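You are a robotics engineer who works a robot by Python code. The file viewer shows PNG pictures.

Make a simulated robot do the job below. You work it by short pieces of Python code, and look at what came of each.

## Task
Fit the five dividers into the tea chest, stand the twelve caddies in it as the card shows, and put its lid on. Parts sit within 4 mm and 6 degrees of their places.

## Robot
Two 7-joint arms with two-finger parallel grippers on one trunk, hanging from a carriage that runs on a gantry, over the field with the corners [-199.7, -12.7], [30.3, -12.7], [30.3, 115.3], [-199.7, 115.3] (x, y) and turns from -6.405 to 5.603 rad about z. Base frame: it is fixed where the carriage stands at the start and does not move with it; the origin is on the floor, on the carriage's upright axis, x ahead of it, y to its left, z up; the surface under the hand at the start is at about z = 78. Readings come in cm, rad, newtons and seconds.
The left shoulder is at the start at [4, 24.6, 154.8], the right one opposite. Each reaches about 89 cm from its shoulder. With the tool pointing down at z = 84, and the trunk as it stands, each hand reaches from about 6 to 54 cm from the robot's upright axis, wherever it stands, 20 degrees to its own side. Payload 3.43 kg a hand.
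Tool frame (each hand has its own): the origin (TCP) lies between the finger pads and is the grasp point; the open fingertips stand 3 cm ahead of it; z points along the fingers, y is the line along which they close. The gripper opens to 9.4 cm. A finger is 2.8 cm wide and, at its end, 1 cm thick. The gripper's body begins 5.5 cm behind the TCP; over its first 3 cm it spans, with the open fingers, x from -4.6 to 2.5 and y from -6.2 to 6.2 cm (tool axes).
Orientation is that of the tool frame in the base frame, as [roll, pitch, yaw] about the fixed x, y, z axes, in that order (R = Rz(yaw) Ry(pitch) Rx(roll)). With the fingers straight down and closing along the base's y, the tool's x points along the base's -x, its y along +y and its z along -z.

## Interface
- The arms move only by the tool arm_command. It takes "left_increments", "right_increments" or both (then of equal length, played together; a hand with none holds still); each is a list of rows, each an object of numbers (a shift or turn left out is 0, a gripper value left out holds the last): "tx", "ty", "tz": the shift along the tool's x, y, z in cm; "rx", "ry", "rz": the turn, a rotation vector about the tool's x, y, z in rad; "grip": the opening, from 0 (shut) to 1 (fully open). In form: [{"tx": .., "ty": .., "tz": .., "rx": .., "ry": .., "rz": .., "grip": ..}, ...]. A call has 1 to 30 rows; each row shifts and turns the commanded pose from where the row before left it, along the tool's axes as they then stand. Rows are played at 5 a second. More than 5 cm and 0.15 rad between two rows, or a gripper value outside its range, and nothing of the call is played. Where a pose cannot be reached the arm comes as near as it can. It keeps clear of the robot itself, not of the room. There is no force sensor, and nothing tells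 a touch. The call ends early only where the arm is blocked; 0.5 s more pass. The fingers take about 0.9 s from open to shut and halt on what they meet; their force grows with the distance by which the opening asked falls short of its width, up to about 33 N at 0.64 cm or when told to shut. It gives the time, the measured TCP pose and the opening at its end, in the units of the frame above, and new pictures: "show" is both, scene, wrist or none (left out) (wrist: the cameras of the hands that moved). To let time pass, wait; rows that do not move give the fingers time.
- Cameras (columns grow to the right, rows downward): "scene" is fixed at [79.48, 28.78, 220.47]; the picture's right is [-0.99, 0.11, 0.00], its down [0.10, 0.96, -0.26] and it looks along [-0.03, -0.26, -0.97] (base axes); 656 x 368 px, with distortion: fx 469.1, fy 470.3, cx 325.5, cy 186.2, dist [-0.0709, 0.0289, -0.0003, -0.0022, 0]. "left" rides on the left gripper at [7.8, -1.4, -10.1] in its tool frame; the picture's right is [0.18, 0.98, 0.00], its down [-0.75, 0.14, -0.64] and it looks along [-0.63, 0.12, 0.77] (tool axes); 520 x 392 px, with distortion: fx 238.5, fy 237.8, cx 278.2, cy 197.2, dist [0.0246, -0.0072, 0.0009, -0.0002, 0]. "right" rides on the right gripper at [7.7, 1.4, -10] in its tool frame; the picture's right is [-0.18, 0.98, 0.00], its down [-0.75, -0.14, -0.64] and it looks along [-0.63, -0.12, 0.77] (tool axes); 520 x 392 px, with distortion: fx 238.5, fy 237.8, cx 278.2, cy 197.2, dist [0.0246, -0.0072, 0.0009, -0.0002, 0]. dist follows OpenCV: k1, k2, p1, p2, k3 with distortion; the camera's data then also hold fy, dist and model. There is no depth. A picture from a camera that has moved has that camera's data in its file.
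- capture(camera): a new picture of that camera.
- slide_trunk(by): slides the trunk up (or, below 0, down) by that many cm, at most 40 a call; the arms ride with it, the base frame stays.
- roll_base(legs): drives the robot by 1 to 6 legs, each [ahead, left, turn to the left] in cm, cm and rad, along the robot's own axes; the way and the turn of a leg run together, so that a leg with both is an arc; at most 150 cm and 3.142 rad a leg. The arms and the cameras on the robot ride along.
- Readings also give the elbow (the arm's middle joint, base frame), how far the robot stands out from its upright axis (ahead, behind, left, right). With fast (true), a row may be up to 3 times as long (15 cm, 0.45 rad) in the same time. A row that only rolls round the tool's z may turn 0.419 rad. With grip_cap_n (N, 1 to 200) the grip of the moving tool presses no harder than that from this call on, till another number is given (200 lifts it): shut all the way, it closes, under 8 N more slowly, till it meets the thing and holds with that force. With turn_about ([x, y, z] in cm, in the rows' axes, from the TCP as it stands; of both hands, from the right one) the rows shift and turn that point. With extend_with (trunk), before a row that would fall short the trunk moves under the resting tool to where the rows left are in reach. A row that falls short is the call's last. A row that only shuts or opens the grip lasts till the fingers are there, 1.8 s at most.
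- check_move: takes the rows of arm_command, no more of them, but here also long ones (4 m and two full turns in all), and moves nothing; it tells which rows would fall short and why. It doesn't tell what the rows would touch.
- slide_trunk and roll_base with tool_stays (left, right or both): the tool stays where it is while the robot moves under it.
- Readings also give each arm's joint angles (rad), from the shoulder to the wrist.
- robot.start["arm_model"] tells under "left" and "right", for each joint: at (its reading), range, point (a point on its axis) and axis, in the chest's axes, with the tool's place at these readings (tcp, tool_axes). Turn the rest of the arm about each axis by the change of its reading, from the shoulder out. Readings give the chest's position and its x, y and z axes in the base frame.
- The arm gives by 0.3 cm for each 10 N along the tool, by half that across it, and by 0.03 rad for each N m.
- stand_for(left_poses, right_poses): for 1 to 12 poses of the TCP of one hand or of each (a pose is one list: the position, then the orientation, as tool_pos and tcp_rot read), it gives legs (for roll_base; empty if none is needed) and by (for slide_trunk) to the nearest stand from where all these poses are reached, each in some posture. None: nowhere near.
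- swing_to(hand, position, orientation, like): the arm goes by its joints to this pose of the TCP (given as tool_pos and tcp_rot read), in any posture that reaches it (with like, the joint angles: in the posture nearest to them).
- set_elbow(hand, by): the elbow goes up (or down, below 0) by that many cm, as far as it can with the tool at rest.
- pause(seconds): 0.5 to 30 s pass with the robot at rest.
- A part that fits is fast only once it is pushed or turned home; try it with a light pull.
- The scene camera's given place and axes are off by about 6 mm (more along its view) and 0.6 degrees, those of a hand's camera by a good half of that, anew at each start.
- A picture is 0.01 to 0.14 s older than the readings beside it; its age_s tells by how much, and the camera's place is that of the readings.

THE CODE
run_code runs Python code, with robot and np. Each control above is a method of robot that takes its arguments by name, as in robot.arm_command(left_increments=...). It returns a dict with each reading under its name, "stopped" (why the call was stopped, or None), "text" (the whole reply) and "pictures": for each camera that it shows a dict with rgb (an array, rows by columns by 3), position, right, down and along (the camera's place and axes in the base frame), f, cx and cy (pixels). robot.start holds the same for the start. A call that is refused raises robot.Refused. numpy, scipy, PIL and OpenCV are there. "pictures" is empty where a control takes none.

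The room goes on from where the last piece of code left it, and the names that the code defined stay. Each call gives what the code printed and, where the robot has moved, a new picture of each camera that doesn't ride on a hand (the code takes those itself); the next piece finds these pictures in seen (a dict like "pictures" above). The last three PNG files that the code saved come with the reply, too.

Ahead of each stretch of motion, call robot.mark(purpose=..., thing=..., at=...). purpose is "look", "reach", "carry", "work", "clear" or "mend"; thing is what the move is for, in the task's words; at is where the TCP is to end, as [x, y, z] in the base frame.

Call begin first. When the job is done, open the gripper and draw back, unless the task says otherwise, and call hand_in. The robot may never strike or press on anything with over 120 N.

Request:
begin()

```text
The code runs in /workdir/runs/start0.
t: 0.0
left_tool_pos: [57.08, 15.52, 111.82]
left_tcp_rot: [-3.141, -0.001, 3.141]
left_opening: 9.38
left_joint angles: [0.456, -0.077, -0.15, 1.333, -0.009, -1.794, 0.176]
left_elbow: [21.45, 21.73, 126.02]
right_tool_pos: [53.7, -32.53, 106.59]
right_tcp_rot: [-3.141, 0.001, 3.141]
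right_opening: 9.4
right_joint angles: [0.333, 0.052, 0.154, 1.368, -0.009, -1.705, -0.152]
right_elbow: [17.85, -27.13, 123.89]
trunk travel left (down, up): [-78.1, 0.0]
robot x, y, heading: [-0.07, -0.08, -0.002]
stands out: [61.6, 9.4, 30.8, 38.8]
chest position: [-0.08, -0.04, 154.85]
chest axes: [[1.0, 0.0, 0.0], [0.0, 1.0, 0.0], [0.0, 0.0, 1.0]]
at 0 s; pictures: scene
```

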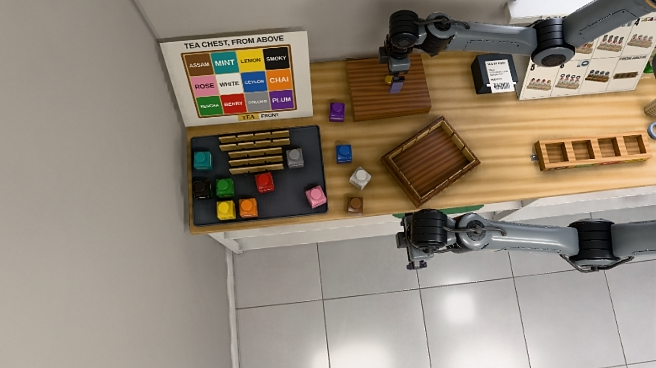

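```python
from PIL import Image
import cv2, os
print(robot.start.keys())
for k,v in robot.start.items():
    if k not in ('pictures',): print(k, v)
pics={}
for c in ['scene','left','right']:
    r=robot.capture(camera=c)
    pics[c]=r['pictures'][c]
    print({k:v for k,v in pics[c].items() if k!='rgb'})
def save(name,img,scale=1,box=None):
    im=Image.fromarray(img)
    if box: im=im.crop(box)
    if scale!=1: im=im.resize((int(im.width*scale),int(im.height*scale)),Image.LANCZOS)
    im.save(name)
save('s.png',pics['scene']['rgb'],4,(150,20,500,250))
save('l.png',pics['left']['rgb'],2)
save('r.png',pics['right']['rgb'],2)
```

```text
dict_keys(['stopped', 'text', 't', 'left_tool_pos', 'left_tcp_rot', 'left_opening', 'left_joint angles', 'left_elbow', 'right_tool_pos', 'right_tcp_rot', 'right_opening', 'right_joint angles', 'right_elbow', 'trunk travel left (down, up)', 'robot x, y, heading', 'stands out', 'chest position', 'chest axes', 'pictures', 'arm_model'])
stopped None
text t: 0.0
left_tool_pos: [57.08, 15.52, 111.82]
left_tcp_rot: [-3.141, -0.001, 3.141]
left_opening: 9.38
left_joint angles: [0.456, -0.077, -0.15, 1.333, -0.009, -1.794, 0.176]
left_elbow: [21.45, 21.73, 126.02]
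right_tool_pos: [53.7, -32.53, 106.59]
right_tcp_rot: [-3.141, 0.001, 3.141]
right_opening: 9.4
right_joint angles: [0.333, 0.052, 0.154, 1.368, -0.009, -1.705, -0.152]
right_elbow: [17.85, -27.13, 123.89]
trunk travel left (down, up): [-78.1, 0.0]
robot x, y, heading: [-0.07, -0.08, -0.002]
stands out: [61.6, 9.4, 30.8, 38.8]
chest position: [-0.08, -0.04, 154.85]
chest axes: [[1.0, 0.0, 0.0], [0.0, 1.0, 0.0], [0.0, 0.0, 1.0]]
t 0.0
left_tool_pos [57.08, 15.52, 111.82]
left_tcp_rot [-3.141, -0.001, 3.141]
left_opening 9.38
left_joint angles [0.456, -0.077, -0.15, 1.333, -0.009, -1.794, 0.176]
left_elbow [21.45, 21.73, 126.02]
right_tool_pos [53.7, -32.53, 106.59]
right_tcp_rot [-3.141, 0.001, 3.141]
right_opening 9.4
right_joint angles [0.333, 0.052, 0.154, 1.368, -0.009, -1.705, -0.152]
right_elbow [17.85, -27.13, 123.89]
trunk travel left (down, up) [-78.1, 0.0]
robot x, y, heading [-0.07, -0.08, -0.002]
stands out [61.6, 9.4, 30.8, 38.8]
chest position [-0.08, -0.04, 154.85]
chest axes [[1.0, 0.0, 0.0], [0.0, 1.0, 0.0], [0.0, 0.0, 1.0]]
arm_model {'left': {'at': [0.45501, -0.07592, -0.14957, 1.33378, -0.00855, -1.79472, 0.17593], 'range': [[-1.15192, 2.96706], [-0.40143, 2.56563], [-2.56563, 2.56563], [0.03491, 2.51327], [-1.46608, 1.46608], [-2.00713, 2.00713], [-3.00197, 3.00197]], 'point': [[4.0, 17.32, 0.0], [4.0, 24.62, 0.0], [8.45, 23.85, -9.1], [21.61, 21.58, -28.95], [49.5, 16.87, -25.72], [57.01, 15.54, -23.98], [57.01, 15.53, -29.48]], 'axis': [[0.0, -1.0, 0.0], [0.8983, 0.0, 0.4394], [-0.4382, 0.0759, 0.8957], [-0.1668, -0.986, 0.0019], [-0.2186, 0.0389, 0.975], [-0.175, -0.9846, 0.0], [0.0, 0.0, 1.0]], 'slides': [False, False, False, False, False, False, False], 'tcp': [57.01, 15.53, -42.98], 'tool_axes': [[-1.0, 0.0, 0.0], [0.0, 1.0, 0.0], [0.0, 0.0, -1.0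]]}, 'right': {'at': [0.33301, 0.05219, 0.15307, 1.36869, -0.00908, -1.70571, -0.15272], 'range': [[-1.15192, 2.96706], [-0.40143, 2.56563], [-2.56563, 2.56563], [0.03491, 2.51327], [-1.46608, 1.46608], [-2.00713, 2.00713], [-3.00197, 3.00197]], 'point': [[4.0, -17.32, 0.0], [4.0, -24.62, 0.0], [7.32, -25.15, -9.59], [17.97, -26.86, -30.94], [46.07, -31.44, -30.23], [53.72, -32.62, -29.18], [53.72, -32.62, -34.68]], 'axis': [[0.0, -1.0, 0.0], [-0.9451, 0.0, -0.3269], [0.3265, -0.0521, -0.9438], [-0.161, -0.987, -0.0012], [0.1329, -0.0205, -0.9909], [-0.1522, -0.9884, 0.0], [0.0, 0.0, -1.0]], 'slides': [False, False, False, False, False, False, False], 'tcp': [53.72, -32.62, -48.18], 'tool_axes': [[-1.0, 0.0001, 0.0], [0.0001, 1.0, 0.0], [0.0, 0.0, -1.0]]}}
{'position': array([ 79.48,  28.78, 220.47]), 'right': array([-0.9945,  0.1051,  0.    ]), 'down': array([ 0.1015,  0.9602, -0.2603]), 'along': array([-0.0274, -0.2588, -0.9655]), 'f': 469.1, 'cx': 325.5, 'cy': 186.2, 'fy': 470.3, 'dist': array([-0.0709,  0.0289, -0.0003, -0.0022,  0.    ]), 'model': 'radial', 'age_s': 0.111}
{'position': array([ 49.23,  14.07, 121.93]), 'right': array([-0.1831,  0.9831,  0.    ]), 'down': array([0.7543, 0.1405, 0.6414]), 'along': array([ 0.6305,  0.1174, -0.7672]), 'f': 238.5, 'cx': 278.2, 'cy': 197.2, 'fy': 237.8, 'dist': array([ 0.0246, -0.0072,  0.0009, -0.0002,  0.    ]), 'model': 'radial', 'age_s': 0.118}
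{'position': array([ 46.07, -31.26, 116.79]), 'right': array([ 0.1846,  0.9828, -0.0013]), 'down': array([ 0.7534, -0.1406,  0.6424]), 'along': array([ 0.6311, -0.1196, -0.7664]), 'f': 238.5, 'cx': 278.2, 'cy': 197.2, 'fy': 237.8, 'dist': array([ 0.0246, -0.0072,  0.0009, -0.0002,  0.    ]), 'model': 'radial', 'age_s': 0.1}
at 0 s; pictures: s.png, l.png, r.png
```

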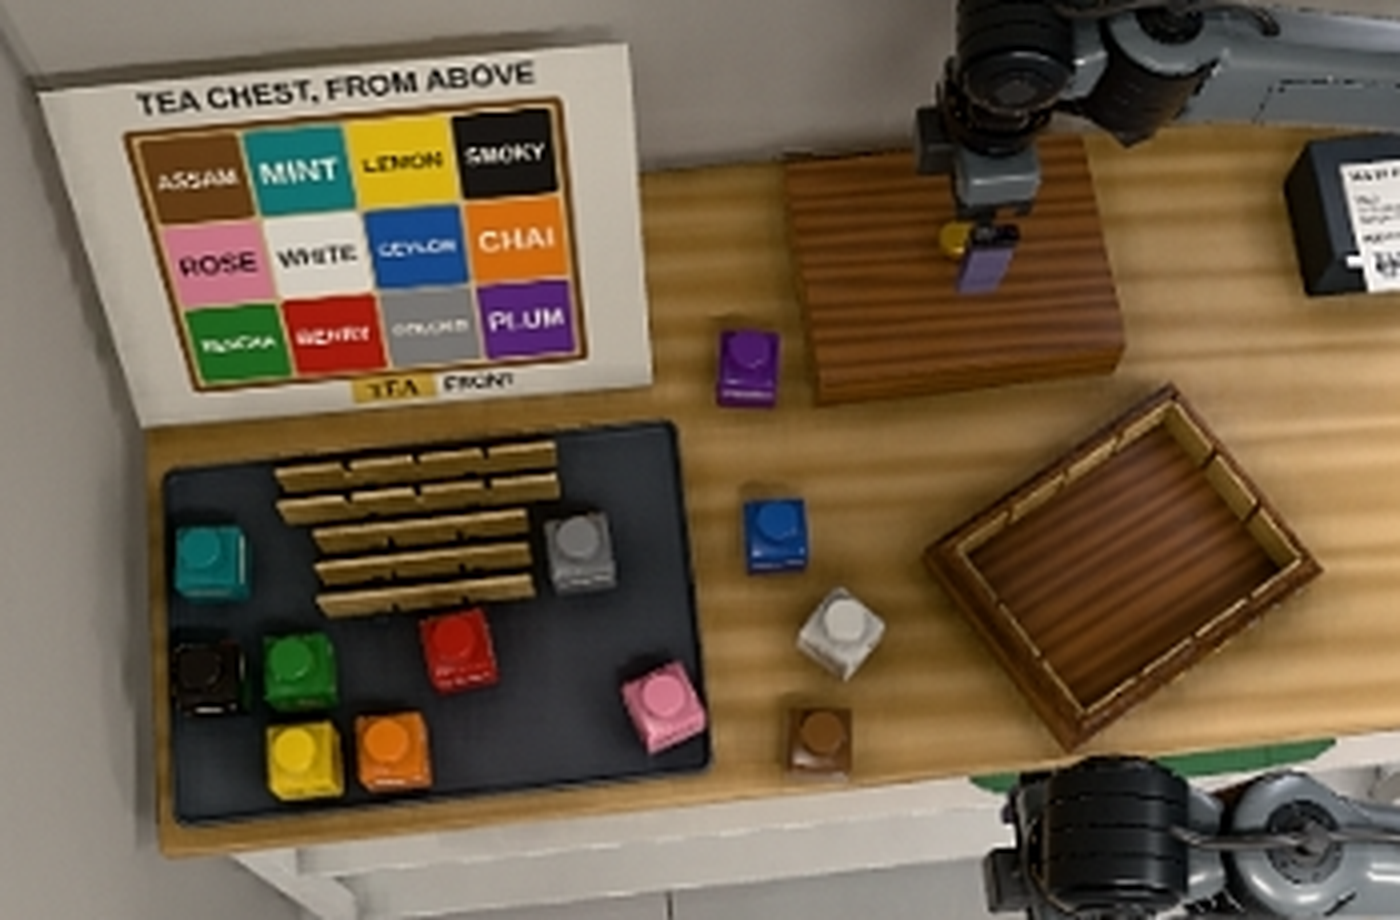

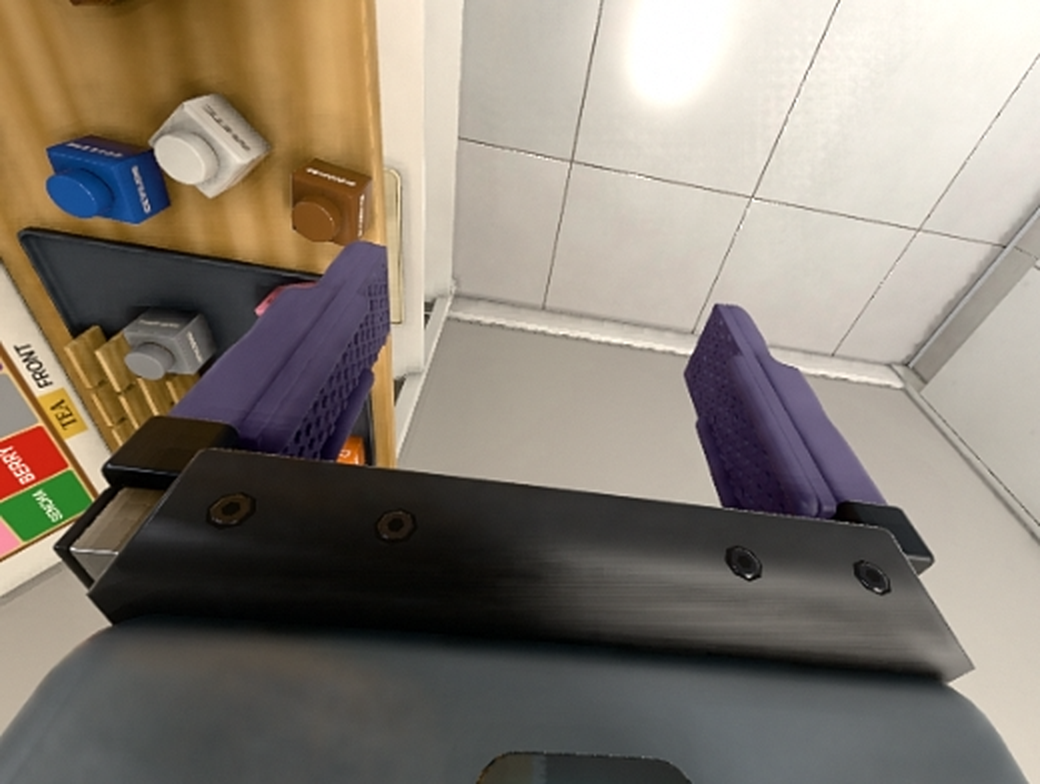

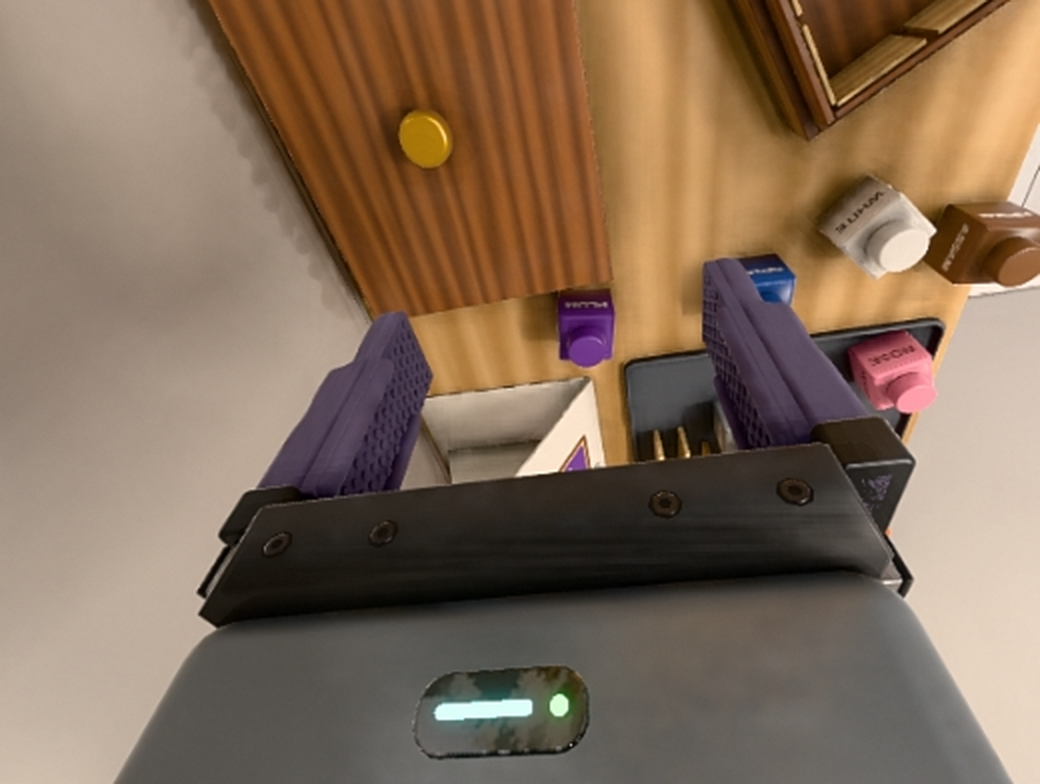

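```python
from scipy.spatial.transform import Rotation as Rot
def K(p): return np.array([[p['f'],0,p['cx']],[0,p.get('fy',p['f']),p['cy']],[0,0,1.]])
def camR(p):
    M=np.array([p['right'],p['down'],p['along']],float).T
    u,s,vt=np.linalg.svd(M); return u@vt
def ray(p,uv):
    n=cv2.undistortPoints(np.array(uv,float).reshape(-1,1,2),K(p),np.array(p['dist'],float)).reshape(-1,2)
    d=np.c_[n,np.ones(len(n))]@camR(p).T
    return d/np.linalg.norm(d,axis=1,keepdims=True)
def onz(p,uv,z):
    d=ray(p,uv); t=(z-p['position'][2])/d[:,2]
    o=p['position']+d*t[:,None]
    return o[0] if np.ndim(uv)==1 else o
def proj(p,X):
    X=np.array(X,float); Xc=(X.reshape(-1,3)-p['position'])@camR(p)
    uv,_=cv2.projectPoints(Xc,np.zeros(3),np.zeros(3),K(p),np.array(p['dist'],float))
    uv=uv.reshape(-1,2)
    return uv[0] if X.ndim==1 else uv
def tri(obs):
    A=np.zeros((3,3));b=np.zeros(3);L=[]
    for p,uv in obs:
        d=ray(p,uv)[0];M=np.eye(3)-np.outer(d,d);A+=M;b+=M@p['position'];L.append((M,p['position']))
    X=np.linalg.solve(A,b)
    return X,[round(float(np.linalg.norm(M@(X-o))),2) for M,o in L]
np.set_printoptions(precision=2,suppress=True,linewidth=160)
S0,L0,R0=pics['scene'],pics['left'],pics['right']
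def s4(u,v): return ((u+.5)/4-.5+150,(v+.5)/4-.5+20)
def h2(u,v): return ((u+.5)/2-.5,(v+.5)/2-.5)
print('white',tri([(S0,s4(845,617)),(L0,h2(181,157)),(R0,h2(899,247))]),tri([(L0,h2(181,157)),(R0,h2(899,247))]))
print('brown',tri([(S0,s4(822,731)),(L0,h2(314,219)),(R0,h2(1018,265))]),tri([(L0,h2(314,219)),(R0,h2(1018,265))]))
print('blue',tri([(S0,s4(776,520)),(L0,h2(72,193))]))
print('plum',tri([(S0,s4(749,348)),(R0,h2(587,350))]))
print('rose',tri([(S0,s4(662,693)),(R0,h2(915,395))]))
print('grey',tri([(S0,s4(577,536)),(L0,h2(146,360))]))
print('knob',tri([(S0,s4(958,238)),(R0,h2(424,138))]))
for n,uv in dict(c1=(1170,397),c2=(1306,565),c3=(1082,726),c4=(947,549)).items(): print(n,onz(S0,s4(*uv),85))
for n,uv in dict(t1=(165,472),t2=(675,422),t3=(711,770),t4=(178,824),tab1=(165,857),tab2=(1400,730),w=(800,152)).items(): print(n,onz(S0,s4(*uv),78))
save('s1.png',S0['rgb'],10,(370,105,495,215))
save('s2.png',S0['rgb'],10,(185,115,335,230))
save('s3.png',S0['rgb'],2)
```

```text
white (array([ 63.88, -10.58,  84.17]), [0.66, 0.74, 0.26]) (array([ 63.34, -10.64,  84.67]), [0.33, 0.33])
brown (array([66.79, -1.99, 84.08]), [0.55, 0.73, 0.32]) (array([66.29, -2.12, 84.54]), [0.4, 0.4])
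blue (array([ 68.24, -19.66,  83.25]), [0.77, 0.77])
plum (array([ 69.16, -33.24,  83.61]), [0.23, 0.23])
rose (array([78.7 , -5.73, 84.46]), [0.32, 0.32])
grey (array([ 83.93, -19.78,  83.44]), [0.53, 0.53])
knob (array([ 51.36, -40.73,  84.32]), [0.27, 0.27])
c1 [ 36.99 -25.36  85.  ]
c2 [ 28.9  -10.65  85.  ]
c3 [48.1  -0.01 85.  ]
c4 [ 56.21 -14.77  85.  ]
t1 [117.24 -30.24  78.  ]
t2 [ 75.58 -30.13  78.  ]
t3 [75.73 -1.09 78.  ]
t4 [117.11  -1.16  78.  ]
tab1 [118.2    1.31  78.  ]
tab2 [21.36  1.52 78.  ]
w [ 62.45 -53.66  78.  ]
at 0 s; pictures: s1.png, s2.png, s3.png
```

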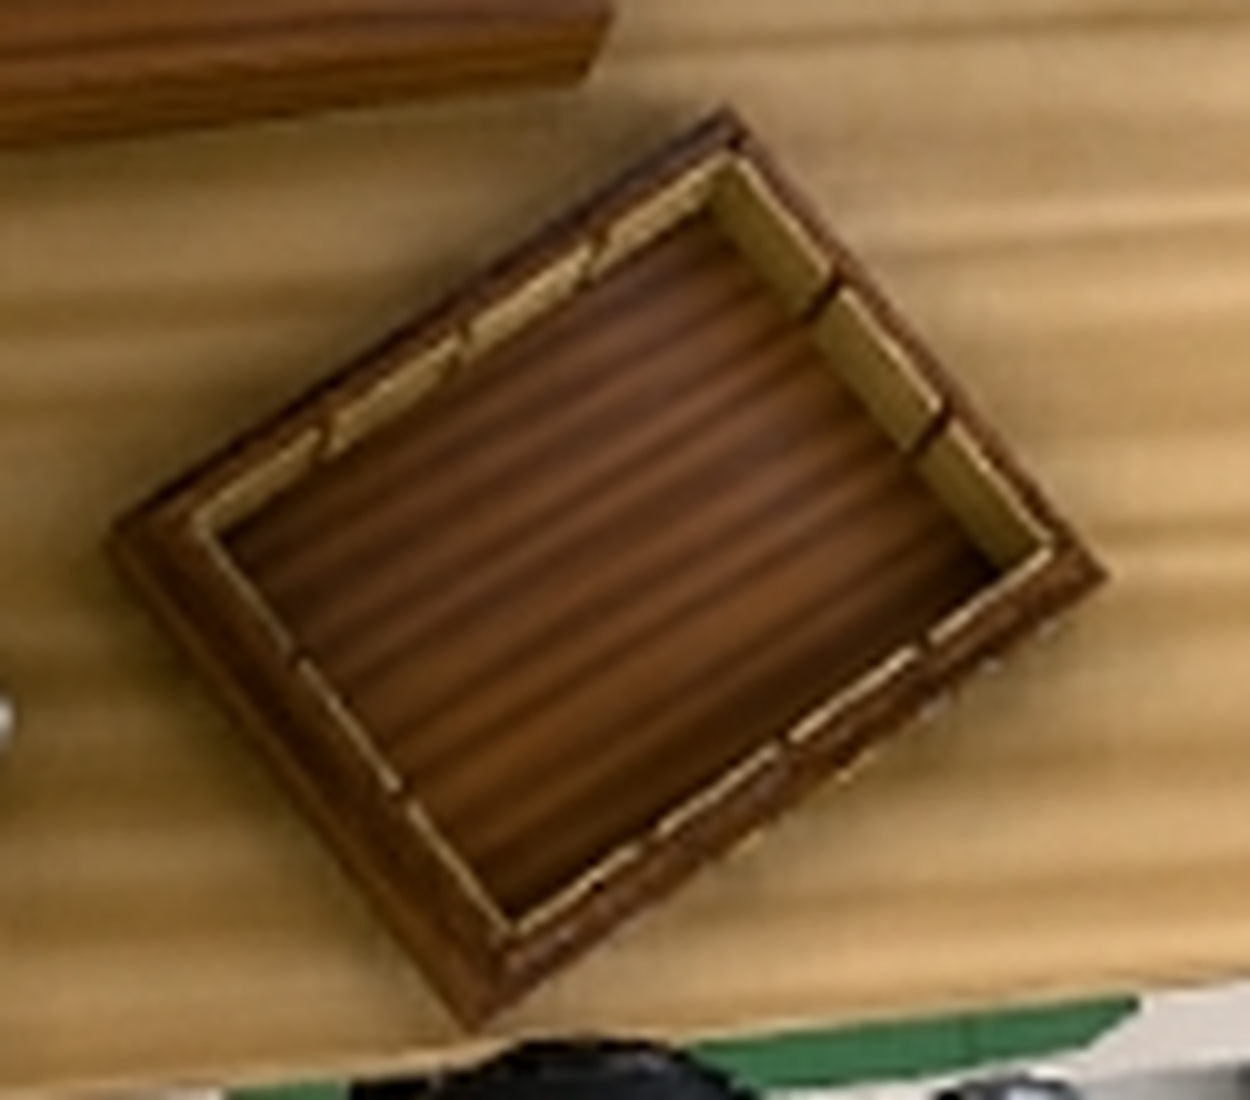

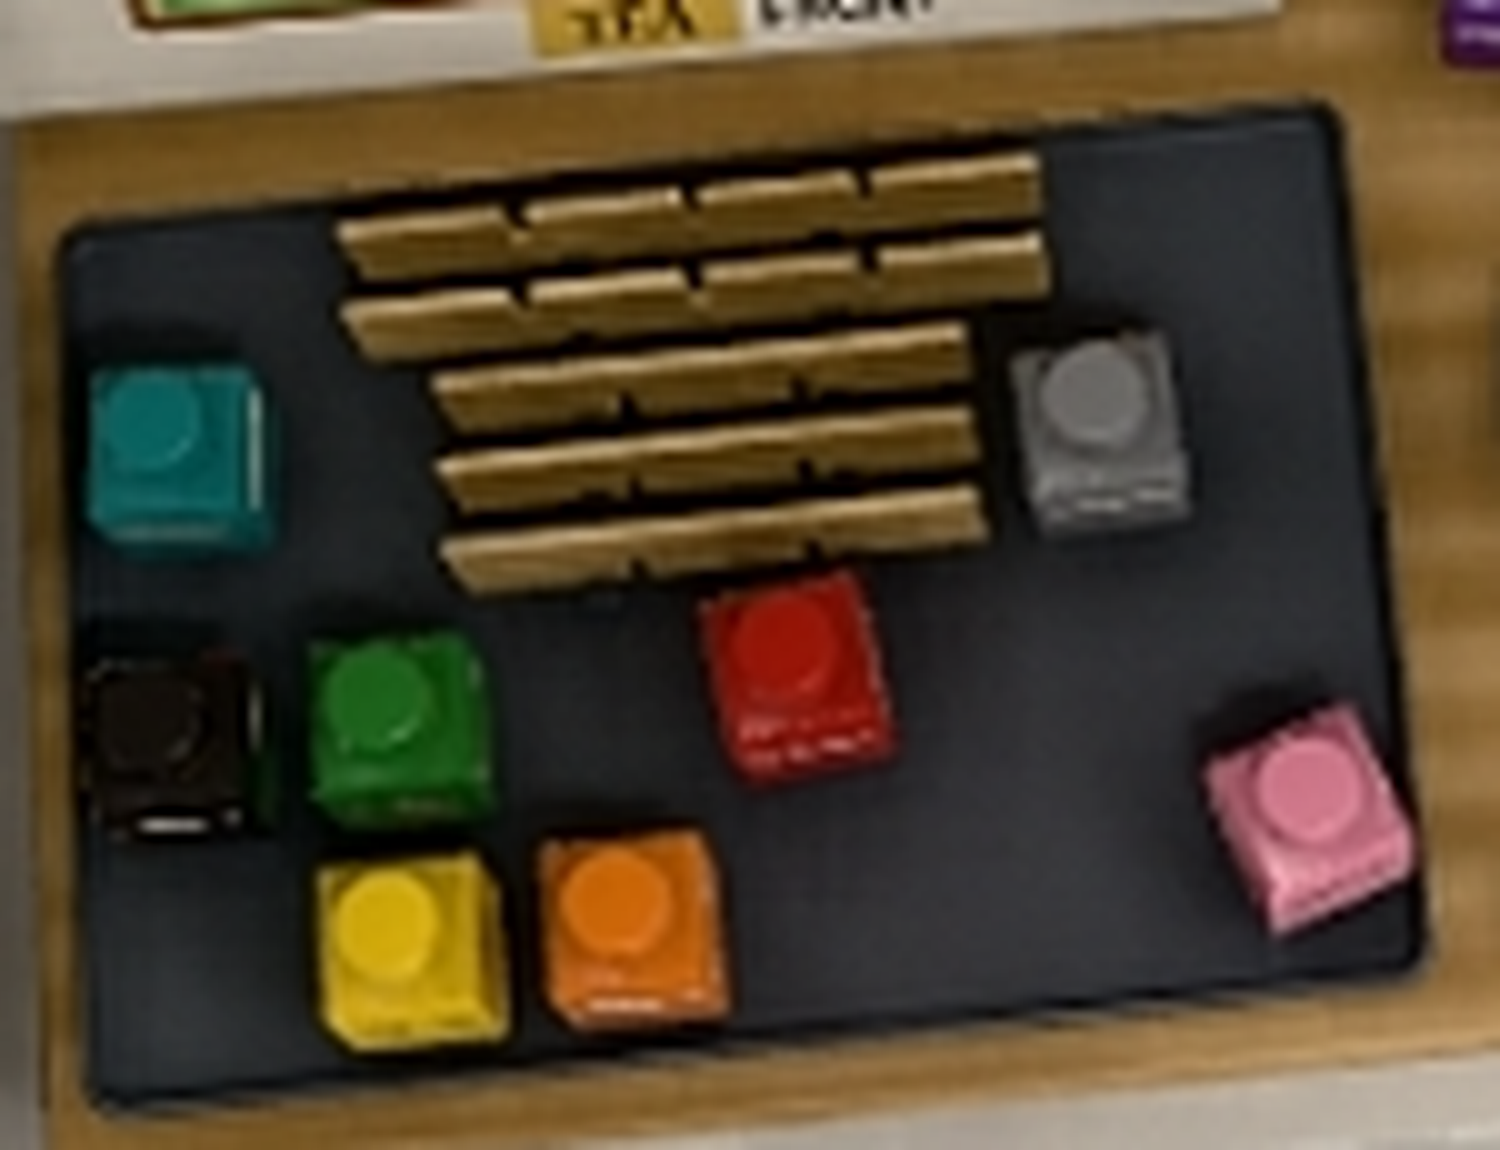

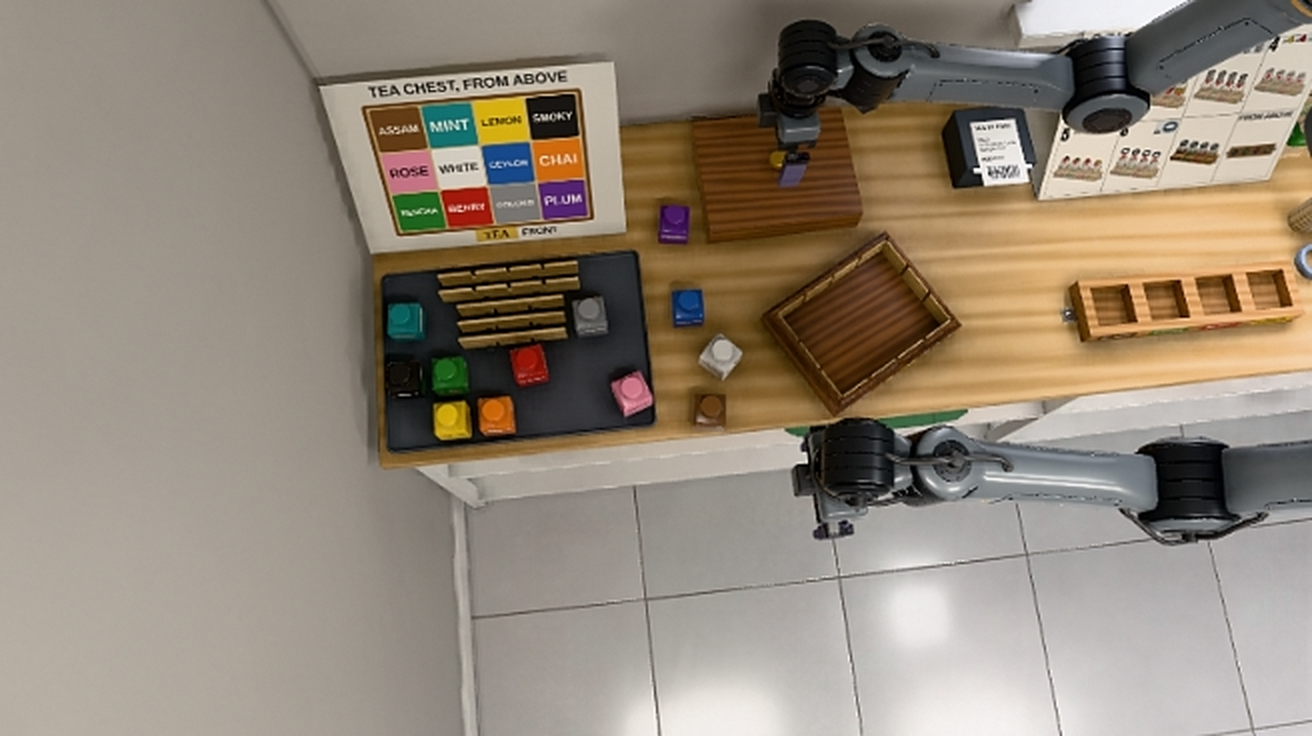

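```python
def s10b(u,v): return ((u+.5)/10-.5+185,(v+.5)/10-.5+115)
def s10a(u,v): return ((u+.5)/10-.5+370,(v+.5)/10-.5+105)
capuv=dict(mint=s10b(152,417),smoky=s10b(148,718),sencha=s10b(377,697),lemon=s10b(387,925),chai=s10b(618,900),berry=s10b(785,640),oolong=s10b(1096,392),rose=s10b(1308,790),
 plum=s4(749,348),ceylon=s4(776,520),white=s4(845,617),assam=s4(822,731))
for k,uv in capuv.items(): print(k,onz(S0,uv,84.3))
for k,(a,b) in dict(L1=((338,230),(1036,158)),L2=((342,310),(1042,237)),S1=((432,382),(965,327)),S2=((437,466),(972,409)),S3=((442,548),(978,490))).items():
    A,B=onz(S0,s10b(*a),82.6),onz(S0,s10b(*b),82.6);print(k,A,B,(A+B)/2,np.linalg.norm(A-B))
for uv in [(203,525),(728,158),(1052,550),(510,932)]: print(onz(S0,s10a(*uv),83))
for uv in [(1010,8),(1020,42),(1040,197),(1270,175),(950,110),(320,85),(612,62),(370,252),(625,232)]: print(uv,onz(S0,h2(*uv),78),onz(S0,h2(*uv),100))
def pose(x,y,z,yaw): return [x,y,z,np.pi,0,yaw]
P=[pose(114.5,-20,87,np.pi),pose(114.5,-10,87,np.pi),pose(96,-28,85,np.pi),pose(48,-5,87,np.pi*.66),pose(36,-21,87,np.pi*.66),pose(32,-11,87,np.pi*.66),pose(52,-15,87,np.pi*.66),pose(51,-41,86,np.pi*.5)]
print(robot.stand_for(left_poses=P))
print(robot.stand_for(left_poses=P[2:]))
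print(robot.stand_for(left_poses=P[:3]))
```

```text
mint [113.01 -21.23  84.3 ]
smoky [113.46 -11.67  84.3 ]
sencha [106.52 -11.6   84.3 ]
lemon [106.56  -4.54  84.3 ]
chai [99.65 -4.58 84.3 ]
berry [ 94.13 -12.08  84.3 ]
oolong [ 84.09 -18.95  84.3 ]
rose [78.88 -5.78 84.3 ]
plum [ 69.31 -33.15  84.3 ]
ceylon [ 68.86 -18.68  84.3 ]
white [ 64.55 -10.43  84.3 ]
assam [67.36 -1.84 84.3 ]
L1 [107.37 -27.42  82.6 ] [ 85.35 -27.47  82.6 ] [ 96.36 -27.45  82.6 ] 22.02230122022913
L2 [107.36 -24.74  82.6 ] [ 85.38 -24.82  82.6 ] [ 96.37 -24.78  82.6 ] 21.97850318113081
S1 [104.67 -22.06  82.6 ] [ 88.02 -22.1   82.6 ] [ 96.34 -22.08  82.6 ] 16.648180647046672
S2 [104.65 -19.31  82.6 ] [ 88.02 -19.4   82.6 ] [ 96.33 -19.35  82.6 ] 16.63103068488479
S3 [104.63 -16.64  82.6 ] [ 88.05 -16.76  82.6 ] [ 96.34 -16.7   82.6 ] 16.583391088249083
[ 54.8  -15.24  83.  ]
[ 36.38 -25.65  83.  ]
[ 28.5 -11.7  83. ]
[47.34 -1.45 83.  ]
(1010, 8) [  4.11 -70.01  78.  ] [ 15.75 -54.75 100.  ]
(1020, 42) [  3.87 -62.88  78.  ] [ 15.54 -48.73 100.  ]
(1040, 197) [  7.1  -32.95  78.  ] [ 18.27 -23.41 100.  ]
(1270, 175) [-34.55 -33.22  78.  ] [-16.94 -23.65 100.  ]
(950, 110) [ 19.22 -50.59  78.  ] [ 28.52 -38.34 100.  ]
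(320, 85) [127.23 -66.86  78.  ] [119.85 -52.09 100.  ]
(612, 62) [ 76.36 -65.71  78.  ] [ 76.84 -51.12 100.  ]
(370, 252) [119.14 -34.61  78.  ] [113.02 -24.82 100.  ]
(625, 232) [ 77.25 -33.63  78.  ] [ 77.59 -23.99 100.  ]
{'stopped': None, 'text': 'legs: [[30.35, -7.5, 0.0], [0.0, 0.0, -1.571]]\nby: -20.0', 'legs': [[30.35, -7.5, 0.0], [0.0, 0.0, -1.571]], 'by': -20.0, 'pictures': {}}
{'stopped': None, 'text': 'legs: [[30.35, -12.35, 0.0], [0.0, 0.0, -1.047]]\nby: -20.0', 'legs': [[30.35, -12.35, 0.0], [0.0, 0.0, -1.047]], 'by': -20.0, 'pictures': {}}
{'stopped': None, 'text': 'legs: [[30.35, -7.5, 0.0], [0.0, 0.0, -1.571]]\nby: -50.0', 'legs': [[30.35, -7.5, 0.0], [0.0, 0.0, -1.571]], 'by': -50.0, 'pictures': {}}
at 0 s; pictures: scene
```

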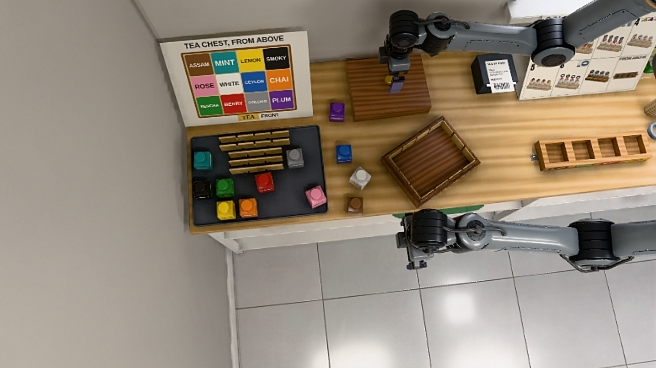

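```python
from scipy.optimize import least_squares
AM=robot.start['arm_model']
def fk(hand,q,full=False):
    m=AM[hand];R=np.eye(3);t=np.zeros(3);pts=[];axs=[]
    for i in range(7):
        a=np.array(m['axis'][i]);a=a/np.linalg.norm(a);p=np.array(m['point'][i])
        pts.append(R@p+t);axs.append(R@a)
        Ri=Rot.from_rotvec(a*(q[i]-m['at'][i])).as_matrix()
        t=t+R@(p-Ri@p);R=R@Ri
    P=R@np.array(m['tcp'])+t;Rt=R@np.array(m['tool_axes']).T
    return (P,Rt,np.array(pts),np.array(axs)) if full else (P,Rt)
def Rz(a): return Rot.from_euler('z',a).as_matrix()
def Rdown(yaw): return Rot.from_euler('xyz',[np.pi,0,yaw]).as_matrix()
def ik(hand,P,Rt,q0,it=80,w=1.0):
    m=AM[hand];rg=np.array(m['range']);q=np.array(q0,float);mid=rg.mean(1);hw=(rg[:,1]-rg[:,0])/2
    for k in range(it):
        p,R,pts,axs=fk(hand,q,True)
        e=np.r_[(P-p)/30,Rot.from_matrix(Rt@R.T).as_rotvec()]
        J=np.r_[(np.cross(axs,p-pts)/30).T,axs.T]
        Jp=J.T@np.linalg.inv(J@J.T+1e-4*np.eye(6))
        mg=np.minimum(q-rg[:,0],rg[:,1]-q)
        g=-np.sign(q-mid)*np.exp(-mg/0.25)*0.15*w;g[6]=0
        dq=Jp@e+((np.eye(7)-Jp@J)@g if k<it-10 else 0)
        dq*=min(1,0.3/np.abs(dq).max())
        q=np.clip(q+dq,rg[:,0],rg[:,1])
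    p,R,pts,axs=fk(hand,q,True)
    return q,np.linalg.norm(P-p)+30*Rot.from_matrix(Rt@R.T).magnitude(),np.minimum(q-rg[:,0],rg[:,1]-q),pts
T=dict(mint=(113,-21.2,86),mintup=(113,-21.2,94),div=(96.4,-27.5,84),c_fl=(46.5,-5.3,86),c_flup=(46.5,-5.3,94),c_fr=(31.8,-13.3,94),c_bl=(52,-15,94),c_br=(37,-23,86),assam=(67,-2,94),lid=(51.3,-41,86))
for (y0,h,zs) in [(-7.5,-90,135),(0,-90,135),(8,-90,130),(-5,-70,135),(-12,-60,135),(-12,-70,137),(0,-70,130),(10,-105,133)]:
    print(y0,h,zs)
    Rb=Rz(np.radians(h));C=np.array([30.3,y0,zs])
    for k,p in T.items():
        q,e,mg,pts=ik('left',Rb.T@(np.array(p)-C),Rb.T@Rdown(np.radians(180-60)),AM['left']['at'])
        print('  ',k,round(e,1),q,'minmargin',round(mg[:6].min(),2),'elbow',Rb@pts[3]+C)
```

```text
2 -0.88] minmargin 0.49 elbow [ 77.57 -15.28 109.89]
   mintup 0.0 [ 0.12  0.63  1.36  1.11  0.04 -1.75 -0.91] minmargin 0.26 elbow [ 77.39 -15.26 109.73]
   div 0.0 [ 0.05  0.14  1.19  1.53  0.05 -1.69 -0.72] minmargin 0.32 elbow [ 62.62 -14.38 101.99]
   c_fl 0.2 [ 0.5   0.78 -2.17  2.38 -0.5  -1.47  3.  ] minmargin 0.14 elbow [ 76.92 -22.4  111.45]
   c_flup 7.3 [-0.16  0.97 -1.46  2.51 -0.74 -1.67  2.77] minmargin 0.0 elbow [ 81.14  -8.41 113.54]
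   c_fr 0.0 [-0.1   0.43 -1.42  2.38 -0.09 -1.94  2.04] minmargin 0.07 elbow [ 66.36  -8.84 103.07]
   c_bl 12.8 [-0.56  1.17 -1.06  2.51  0.65 -1.43  1.25] minmargin 0.0 elbow [ 85.    -4.36 120.81]
   c_br 0.0 [-0.26  0.49 -1.03  2.22  0.19 -1.67  1.43] minmargin 0.29 elbow [ 68.45  -5.18 104.43]
   assam 9.2 [-0.87 -0.4   0.76  2.51  1.47 -1.87 -1.86] minmargin 0.0 elbow [ 43.66  11.52 112.63]
   lid 0.0 [-0.25  0.14 -0.25  2.03  0.35 -1.76  0.46] minmargin 0.25 elbow [ 58.71  -6.05 101.63]
0 -90 135
   mint 0.0 [ 0.25  0.7   1.19  0.73 -0.01 -1.47 -0.75] minmargin 0.54 elbow [ 78.89 -11.03 111.91]
   mintup 0.0 [ 0.24  0.67  1.2   1.    0.   -1.71 -0.76] minmargin 0.3 elbow [ 78.28 -10.92 111.25]
   div 0.0 [ 0.13  0.22  1.04  1.41  0.   -1.66 -0.53] minmargin 0.35 elbow [ 64.85  -9.63 102.95]
   c_fl 0.0 [-0.25  0.97 -1.26  2.4  -0.05 -1.41  1.97] minmargin 0.11 elbow [ 81.18   0.43 113.83]
   c_flup 9.7 [-0.43  1.   -1.07  2.51 -0.11 -1.59  1.94] minmargin 0.0 elbow [ 81.92   3.28 115.63]
   c_fr 0.0 [-0.11  0.37 -1.2   2.34  0.06 -1.95  1.69] minmargin 0.05 elbow [ 64.35  -1.38 102.42]
   c_bl 6.4 [-0.72  0.65 -0.52  2.51  0.6  -1.69  0.74] minmargin 0.0 elbow [ 74.29  12.4  112.35]
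   c_br 0.0 [-0.23  0.32 -0.83  2.12  0.26 -1.73  1.15] minmargin 0.28 elbow [ 63.46   1.36 102.51]
   assam 4.7 [-0.93 -0.36  0.46  2.51  1.29 -1.75 -1.31] minmargin 0.0 elbow [ 44.44  20.12 113.42]
   lid 0.0 [-0.04  0.07 -0.21  1.82  0.31 -1.77  0.43] minmargin 0.23 elbow [ 56.7   -5.66 101.07]
8 -90 130
   mint 0.0 [ 0.42  0.76  1.    0.68 -0.03 -1.52 -0.61] minmargin 0.48 elbow [ 80.08  -6.8  109.8 ]
   mintup 0.0 [ 0.41  0.75  1.    0.92 -0.02 -1.75 -0.63] minmargin 0.26 elbow [ 79.89  -6.82 109.59]
   div 0.0 [ 0.25  0.31  0.88  1.35  0.   -1.74 -0.4 ] minmargin 0.27 elbow [67.63 -5.65 99.95]
   c_fl 0.0 [-0.55  0.7  -0.78  2.5   0.34 -1.64  1.18] minmargin 0.01 elbow [ 75.12  16.37 105.58]
   c_flup 15.0 [-0.51  0.75 -0.78  2.51  0.28 -1.87  1.28] minmargin 0.0 elbow [ 76.46  14.79 105.98]
   c_fr 6.9 [-0.05  0.19 -0.99  2.33  0.11 -2.01  1.42] minmargin 0.0 elbow [58.74  3.97 96.19]
   c_bl 3.0 [-0.46  0.35 -0.31  2.51  0.35 -2.01  0.65] minmargin 0.0 elbow [65.6  15.58 99.85]
   c_br 0.0 [-0.08  0.18 -0.7   2.08  0.26 -1.91  0.99] minmargin 0.1 elbow [58.91  4.25 96.21]
   assam 13.6 [-0.96 -0.04  0.33  2.51  0.87 -1.9  -0.54] minmargin 0.0 elbow [ 54.72  29.97 108.02]
   lid 0.0 [ 0.21  0.04 -0.18  1.67  0.27 -1.87  0.44] minmargin 0.13 elbow [55.83 -6.05 97.51]
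-5 -70 135
   mint 0.0 [ 0.58  0.6   0.69  0.6  -0.11 -1.41 -0.6 ] minmargin 0.56 elbow [ 80.14  -8.88 113.96]
   mintup 0.0 [ 0.54  0.56  0.75  0.91 -0.15 -1.67 -0.58] minmargin 0.34 elbow [ 79.03  -8.72 112.64]
   div 0.0 [ 0.25  0.19  0.64  1.32 -0.1  -1.64 -0.39] minmargin 0.37 elbow [ 66.11  -7.65 103.76]
   c_fl 0.0 [-0.31  0.91 -1.16  2.39 -0.14 -1.44  1.63] minmargin 0.12 elbow [ 76.3   13.75 112.71]
   c_flup 8.5 [-0.45  0.93 -1.03  2.51 -0.13 -1.63  1.56] minmargin 0.0 elbow [ 75.85  16.29 114.07]
   c_fr 0.0 [-0.08  0.33 -1.37  2.3  -0.04 -1.97  1.59] minmargin 0.04 elbow [ 61.55   4.23 101.97]
   c_bl 2.3 [-0.56  0.55 -0.6   2.51  0.3  -1.79  0.67] minmargin 0.0 elbow [ 65.33  18.14 108.44]
   c_br 0.0 [-0.13  0.28 -1.05  2.05  0.13 -1.75  1.12] minmargin 0.26 elbow [ 60.18   4.63 101.77]
   assam 4.9 [-0.93 -0.06  0.22  2.51  1.   -1.74 -1.  ] minmargin 0.0 elbow [ 44.82  23.   112.35]
   lid 0.0 [ 0.06  0.01 -0.51  1.71  0.23 -1.76  0.46] minmargin 0.25 elbow [ 55.46  -5.33 101.35]
-12 -60 135
   mint 0.0 [ 0.66  0.54  0.56  0.56 -0.13 -1.39 -0.63] minmargin 0.53 elbow [ 79.75 -10.46 114.47]
   mintup 0.0 [ 0.61  0.51  0.63  0.88 -0.2  -1.66 -0.58] minmargin 0.35 elbow [ 78.56 -10.29 112.98]
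   div 0.0 [ 0.26  0.15  0.54  1.34 -0.15 -1.64 -0.41] minmargin 0.37 elbow [ 64.99  -9.55 103.58]
   c_fl 0.0 [ 0.23  0.99 -1.74  2.41 -0.47 -1.38  2.13] minmargin 0.11 elbow [ 78.78   6.49 114.23]
   c_flup 10.6 [-0.4   1.07 -1.11  2.51 -0.45 -1.55  1.8 ] minmargin 0.0 elbow [ 75.09  16.23 117.09]
   c_fr 0.0 [-0.11  0.41 -1.51  2.36 -0.22 -1.95  1.72] minmargin 0.06 elbow [ 61.21   5.02 102.86]
   c_bl 5.9 [-0.62  0.69 -0.67  2.51  0.29 -1.71  0.63] minmargin 0.0 elbow [ 64.05  19.   111.38]
   c_br 0.0 [-0.14  0.38 -1.2   2.12  0.01 -1.72  1.21] minmargin 0.28 elbow [ 60.32   4.65 102.57]
   assam 3.6 [-0.89 -0.09  0.29  2.51  1.   -1.77 -1.24] minmargin 0.0 elbow [ 39.59  17.01 111.47]
   lid 0.0 [-0.01  0.05 -0.65  1.8   0.19 -1.77  0.47] minmargin 0.24 elbow [ 54.6   -5.22 101.06]
-12 -70 137
   mint 0.0 [ 0.43  0.6   0.85  0.7  -0.14 -1.42 -0.68] minmargin 0.59 elbow [ 78.96 -12.39 113.58]
   mintup 0.0 [ 0.41  0.55  0.9   0.99 -0.14 -1.67 -0.7 ] minmargin 0.34 elbow [ 77.84 -12.6  112.53]
   div 0.0 [ 0.15  0.14  0.78  1.41 -0.12 -1.62 -0.5 ] minmargin 0.39 elbow [ 63.87 -11.66 104.49]
   c_fl 0.0 [ 0.68  0.76 -2.4   2.34 -0.15 -1.37  2.46] minmargin 0.17 elbow [ 80.21 -13.54 115.24]
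   c_flup 4.7 [-0.1   1.02 -1.45  2.51 -0.77 -1.56  2.45] minmargin 0.0 elbow [ 79.76   3.46 116.56]
   c_fr 0.0 [-0.09  0.44 -1.52  2.32 -0.23 -1.88  1.91] minmargin 0.12 elbow [ 64.73  -0.78 105.13]
   c_bl 5.3 [-0.66  0.88 -0.79  2.51  0.48 -1.54  0.8 ] minmargin 0.0 elbow [ 73.65  13.   117.29]
   c_br 0.0 [-0.17  0.44 -1.18  2.12  0.06 -1.65  1.34] minmargin 0.36 elbow [ 64.5    0.61 105.37]
   assam 0.0 [-0.84 -0.35  0.51  2.5   1.27 -1.74 -1.68] minmargin 0.01 elbow [ 37.68  10.05 113.3 ]
   lid 0.0 [-0.12  0.11 -0.52  1.87  0.21 -1.71  0.49] minmargin 0.29 elbow [ 56.21  -5.27 103.07]
0 -70 130
   mint 0.0 [ 0.68  0.59  0.6   0.63 -0.12 -1.5  -0.52] minmargin 0.5 elbow [ 80.49  -6.24 110.54]
   mintup 0.0 [ 0.67  0.58  0.63  0.88 -0.14 -1.74 -0.52] minmargin 0.27 elbow [ 80.1   -6.39 110.11]
   div 0.0 [ 0.36  0.21  0.54  1.32 -0.05 -1.73 -0.35] minmargin 0.27 elbow [ 67.78  -5.44 100.21]
   c_fl 0.0 [-0.47  0.73 -0.91  2.5   0.07 -1.65  1.2 ] minmargin 0.02 elbow [ 70.74  21.64 105.2 ]
   c_flup 14.3 [-0.45  0.73 -0.92  2.51  0.06 -1.89  1.22] minmargin 0.0 elbow [ 70.93  21.19 105.02]
   c_fr 6.9 [-0.03  0.17 -1.28  2.32  0.04 -2.01  1.42] minmargin 0.0 elbow [57.49  5.76 96.1 ]
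   c_bl 2.2 [-0.36  0.38 -0.57  2.51  0.22 -2.01  0.65] minmargin 0.0 elbow [62.08 16.8  99.06]
   c_br 0.0 [-0.04  0.16 -0.99  2.06  0.16 -1.91  1.02] minmargin 0.1 elbow [57.56  5.41 96.1 ]
   assam 12.8 [-0.88  0.12  0.18  2.51  0.7  -1.91 -0.52] minmargin 0.0 elbow [ 51.08  28.81 106.33]
   lid 0.0 [ 0.23 -0.04 -0.52  1.64  0.26 -1.87  0.43] minmargin 0.14 elbow [55.56 -5.96 97.69]
10 -105 133
   mint 0.0 [ 0.1   0.9   1.45  0.49  0.04 -1.39 -0.75] minmargin 0.46 elbow [ 79.91  -9.81 114.44]
   mintup 0.0 [ 0.09  0.84  1.43  0.83  0.12 -1.67 -0.81] minmargin 0.34 elbow [ 78.73  -9.51 112.71]
   div 0.0 [ 0.11  0.35  1.23  1.31  0.1  -1.67 -0.57] minmargin 0.33 elbow [ 65.73  -8.23 102.46]
   c_fl 0.0 [-0.72  0.74 -0.74  2.46  0.64 -1.46  1.14] minmargin 0.05 elbow [ 77.66   9.3  111.54]
   c_flup 14.7 [-0.55  1.02 -0.91  2.51  0.55 -1.62  1.48] minmargin 0.0 elbow [ 81.9    1.2  115.04]
   c_fr 0.7 [-0.17  0.34 -0.85  2.38  0.21 -2.01  1.49] minmargin 0.0 elbow [ 62.59   0.75 100.36]
   c_bl 5.9 [-0.74  0.36 -0.15  2.51  0.6  -1.85  0.56] minmargin 0.0 elbow [ 69.07  15.37 107.37]
   c_br 0.0 [-0.25  0.24 -0.49  2.12  0.36 -1.81  0.97] minmargin 0.2 elbow [ 60.72   3.43 100.06]
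   assam 6.5 [-0.93 -0.31  0.54  2.51  1.21 -1.85 -0.97] minmargin 0.0 elbow [ 50.82  25.83 111.25]
   lid 0.0 [ 0.05  0.08  0.1   1.75  0.32 -1.82  0.37] minmargin 0.19 elbow [54.8  -5.65 99.46]
at 0 s; pictures: none, as the robot has not moved
```

```python
from scipy.spatial.transform import Slerp
def Rlook(deg): return Rdown(np.radians(deg)+np.pi)   # fingers down, camera looks toward 'deg'
def Rtilt(deg,tilt): return Rlook(deg)@Rot.from_euler('y',-np.radians(tilt)).as_matrix()
hA=np.radians(-80);CA=np.array([30.2,17,133.]);RA=Rz(hA)
for P,R in [((18,-24,100),Rtilt(29,30)),((17,-14,97),Rtilt(0,25)),((17,-8,97),Rtilt(-12,25)),((17,-8,100),Rtilt(-12,30)),((16,-18,96),Rtilt(10,25)),((18,-4,99),Rtilt(-22,28))]:
    q,e,mg,pts=ik('right',RA.T@(np.array(P)-CA),RA.T@R,AM['right']['at'])
    cam=np.array(P)+R@np.array([7.7,1.4,-10])
    print(P,R[:,2],round(e,2),q,round(mg.min(),2),'elbow',RA@pts[3]+CA,'wrist',RA@pts[5]+CA,'cam',cam)
q=AM['left']['at']
for P,l in [((98,-26,93),180),((96.4,-27.5,84),180),((96.4,-27.5,91),180),((70,-20,91),195),((43,-16,91),209),((41,-11,91),209),((41,-11,84),209),((47,-10,91),119),((46.5,-5.3,93.5),119),((31.8,-13.3,93.5),209),((67,-2,93.5),180),((67,-2,86),180),((106.5,-11.6,86),180),((113.5,-11.7,86),0)]:
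    q,e,mg,pts=ik('left',RA.T@(np.array(P)-CA),RA.T@Rlook(l),q)
    print(P,l,round(e,2),q,round(mg.min(),2),'elbow',RA@pts[3]+CA)
```

```text
(18, -24, 100) [ 0.44  0.24 -0.87] 22.32 [ 0.15 -0.26  0.22  2.1   0.22 -2.01 -2.21] 0.0 elbow [ 16.1    2.37 100.95] wrist [  8.91 -28.5  118.26] cam [  7.12 -28.43 104.81]
(17, -14, 97) [ 0.42  0.   -0.91] 4.57 [-0.35 -0.06 -0.1   2.44  0.71 -2.01 -1.94] 0.0 elbow [  7.35  17.73 100.18] wrist [  8.94 -13.99 114.3 ] cam [  5.8  -12.6  102.81]
(17, -8, 97) [ 0.41 -0.09 -0.91] 7.17 [-0.6   0.09 -0.3   2.51  0.96 -1.87 -1.81] 0.0 elbow [  1.7   24.73 103.36] wrist [  9.82  -6.95 110.89] cam [  6.33  -4.3  102.81]
(17, -8, 100) [ 0.49 -0.1  -0.87] 12.0 [-0.59  0.06 -0.25  2.51  0.99 -1.97 -1.86] 0.0 elbow [  2.67  24.7  103.19] wrist [  8.78  -7.18 110.96] cam [  5.88  -4.2  104.81]
(16, -18, 96) [ 0.42  0.07 -0.91] 8.96 [-0.19 -0.18  0.08  2.3   0.48 -2.01 -2.09] 0.0 elbow [11.82 13.13 99.66] wrist [  7.97 -19.38 113.51] cam [  4.72 -18.57 101.81]
(18, -4, 99) [ 0.44 -0.18 -0.88] 19.75 [-0.81  0.18 -0.49  2.51  1.12 -1.61 -1.71] 0.0 elbow [ -1.83  30.11 107.88] wrist [ 11.43   0.33 107.58] cam [  7.87   1.6  104.21]
(98, -26, 93) 180 0.0 [ 0.68  0.43  0.6   0.89 -0.68 -1.7  -1.78] 0.31 elbow [ 74.26  -0.48 111.22]
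(96.4, -27.5, 84) 180 0.0 [ 0.68  0.45  0.4   0.63 -0.42 -1.41 -1.92] 0.6 elbow [ 74.36  -0.7  111.49]
(96.4, -27.5, 91) 180 0.0 [ 0.66  0.4   0.52  0.89 -0.51 -1.65 -1.89] 0.36 elbow [ 73.18  -0.68 110.47]
(70, -20, 91) 195 0.0 [ 0.06  0.05  0.16  1.88  0.1  -1.95 -1.74] 0.05 elbow [58.15 12.57 99.45]
(43, -16, 91) 209 0.0 [-0.    0.11 -0.63  2.03  0.24 -1.97 -0.82] 0.04 elbow [57.53 15.19 99.13]
(41, -11, 91) 209 0.0 [-0.07  0.19 -0.75  2.14  0.24 -1.97 -0.7 ] 0.04 elbow [59.35 18.16 99.25]
(41, -11, 84) 209 0.0 [-0.13  0.19 -0.74  1.98  0.28 -1.77 -0.76] 0.24 elbow [59.01 19.97 99.3 ]
(47, -10, 91) 119 0.0 [-0.21  0.19 -0.53  2.22  0.16 -1.95 -2.4 ] 0.06 elbow [59.33 22.39 99.62]
(46.5, -5.3, 93.5) 119 0.0 [-0.25  0.33 -0.64  2.38  0.25 -2.   -2.33] 0.01 elbow [ 63.14  24.45 100.71]
(31.8, -13.3, 93.5) 209 1.33 [ 0.11  0.02 -0.93  1.98  0.22 -2.01 -0.51] 0.0 elbow [54.37 11.68 99.46]
(67, -2, 93.5) 180 0.0 [-0.48  0.19  0.09  2.42  0.53 -1.99 -2.23] 0.01 elbow [ 59.39  30.99 102.13]
(67, -2, 86) 180 0.0 [-0.5   0.11  0.06  2.23  0.66 -1.77 -2.4 ] 0.23 elbow [ 56.64  31.23 101.98]
(106.5, -11.6, 86) 180 0.0 [ 0.49  0.47  0.71  0.9   0.4  -1.57 -2.98] 0.02 elbow [ 74.88   4.8  108.29]
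(113.5, -11.7, 86) 0 80.63 [ 0.77  0.81  0.58  0.22 -0.2  -1.26 -3.  ] 0.0 elbow [ 83.39   4.72 118.85]
at 0 s; pictures: none, as the robot has not moved
```

```python
from scipy.optimize import minimize
CA=np.array([30.2,16,134.5])
camoff={'left':(np.array([7.8,-1.4,-10.1]),None),'right':(np.array([7.7,1.4,-10.]),None)}
def nominal_cam(hand):
    p=pics[hand];st=robot.start
    Rt=Rot.from_euler('xyz',st[hand+'_tcp_rot']).as_matrix()
    return Rt.T@(p['position']-np.array(st[hand+'_tool_pos'])),Rt.T@camR(p)
for h in ('left','right'): print(nominal_cam(h))
tcR,RcR=nominal_cam('right')
corn=np.array([[55,-15,83],[36.4,-25.6,83],[28.5,-11.7,83],[47.3,-1.4,83],[42,-13,88]])
rg=np.array(AM['right']['range'])
def cost(q,verbose=False):
    p,R,pts,_=fk('right',q,True);p=RA@p+CA;R=RA@R;pts=pts@RA.T+CA
    c=p+R@tcR;Rc=R@RcR
    X=(corn-c)@Rc;u=238*X[:,0]/np.maximum(X[:,2],1)+278;v=238*X[:,1]/np.maximum(X[:,2],1)+197
    mg=np.minimum(q-rg[:,0],rg[:,1]-q)
    tip=p+3*R[:,2]
    h=lambda x:np.sum(np.maximum(x,0)**2)
    J=h((20-v)/10)+h((v-150)/10)+h((60-u)/10)+h((u-460)/10)+h((0.2-mg)*30)+h(tip[0]-15)+h(95-tip[2])+h(-25-tip[1])+h(-25-pts[:,1])+h(-25-c[1])+h(99-pts[:,2])+h(98-c[2])+0.3*np.linalg.norm(c-corn.mean(0))+0.3*np.sum((q-np.array(AM['right']['at']))**2)
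    if verbose: print(round(J,1),q,'tcp',p,'z',R[:,2],'cam',c,'u',u,'v',v,'elbow',pts[3],'wrist',pts[5]);return p,R
    return J
rng=np.random.default_rng(0);res=[]
for i in range(8):
    r=minimize(cost,np.array(AM['right']['at'])+rng.normal(0,.6,7),method='L-BFGS-B',bounds=rg,options=dict(maxiter=80));res.append((r.fun,r.x))
res.sort(key=lambda a:a[0])
for f,q in res[:4]: cost(q,True)
```

```text
(array([  7.86,  -1.46, -10.1 ]), array([[ 0.18, -0.75, -0.63],
       [ 0.98,  0.14,  0.12],
       [-0.  , -0.64,  0.77]]))
(array([  7.62,   1.26, -10.21]), array([[-0.18, -0.75, -0.63],
       [ 0.98, -0.14, -0.12],
       [ 0.  , -0.64,  0.77]]))
14.8 [-0.4   0.72  0.2   2.3  -1.27 -0.31  0.7 ] tcp [ 13.3  -19.2   97.12] z [ 0.63 -0.22 -0.75] cam [  1.75 -14.3   99.66] u [372.63 295.85 391.   459.55 385.81] v [146.6  127.07  67.15 113.91 149.68] elbow [-17.07  10.73 110.29] wrist [  1.4  -15.01 111.33]
15.1 [-0.26  1.42 -0.36  2.31 -0.72  0.11 -0.28] tcp [ 12.92 -13.29  97.1 ] z [ 0.69  0.09 -0.72] cam [  2.35 -19.75 100.34] u [191.61 151.39 269.16 258.37 206.75] v [114.39  25.14  87.92 149.17 130.67] elbow [-25.95   0.79 127.74] wrist [ -0.18 -15.04 110.75]
16.0 [ 0.88  1.52 -1.71  2.31 -0.16 -0.12  0.63] tcp [ 13.11 -20.23  97.  ] z [ 0.68 -0.29 -0.68] cam [  1.07 -16.08  98.25] u [371.02 302.71 413.91 460.94 385.74] v [144.12 112.28  73.32 129.43 152.01] elbow [-25.9   -1.49 131.06] wrist [  0.24 -14.71 109.84]
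20.9 [ 1.68  1.42 -2.18  2.18 -0.75  0.73 -2.56] tcp [ 12.76 -14.26 105.06] z [ 0.75  0.45 -0.49] cam [  9.43 -18.95 116.49] u [403.27 453.26 339.45 314.95 373.96] v [ 13.42 110.28 141.46  45.77  45.5 ] elbow [-24.6   -5.64 133.57] wrist [ -1.45 -22.74 114.4 ]
at 0 s; pictures: none, as the robot has not moved
```

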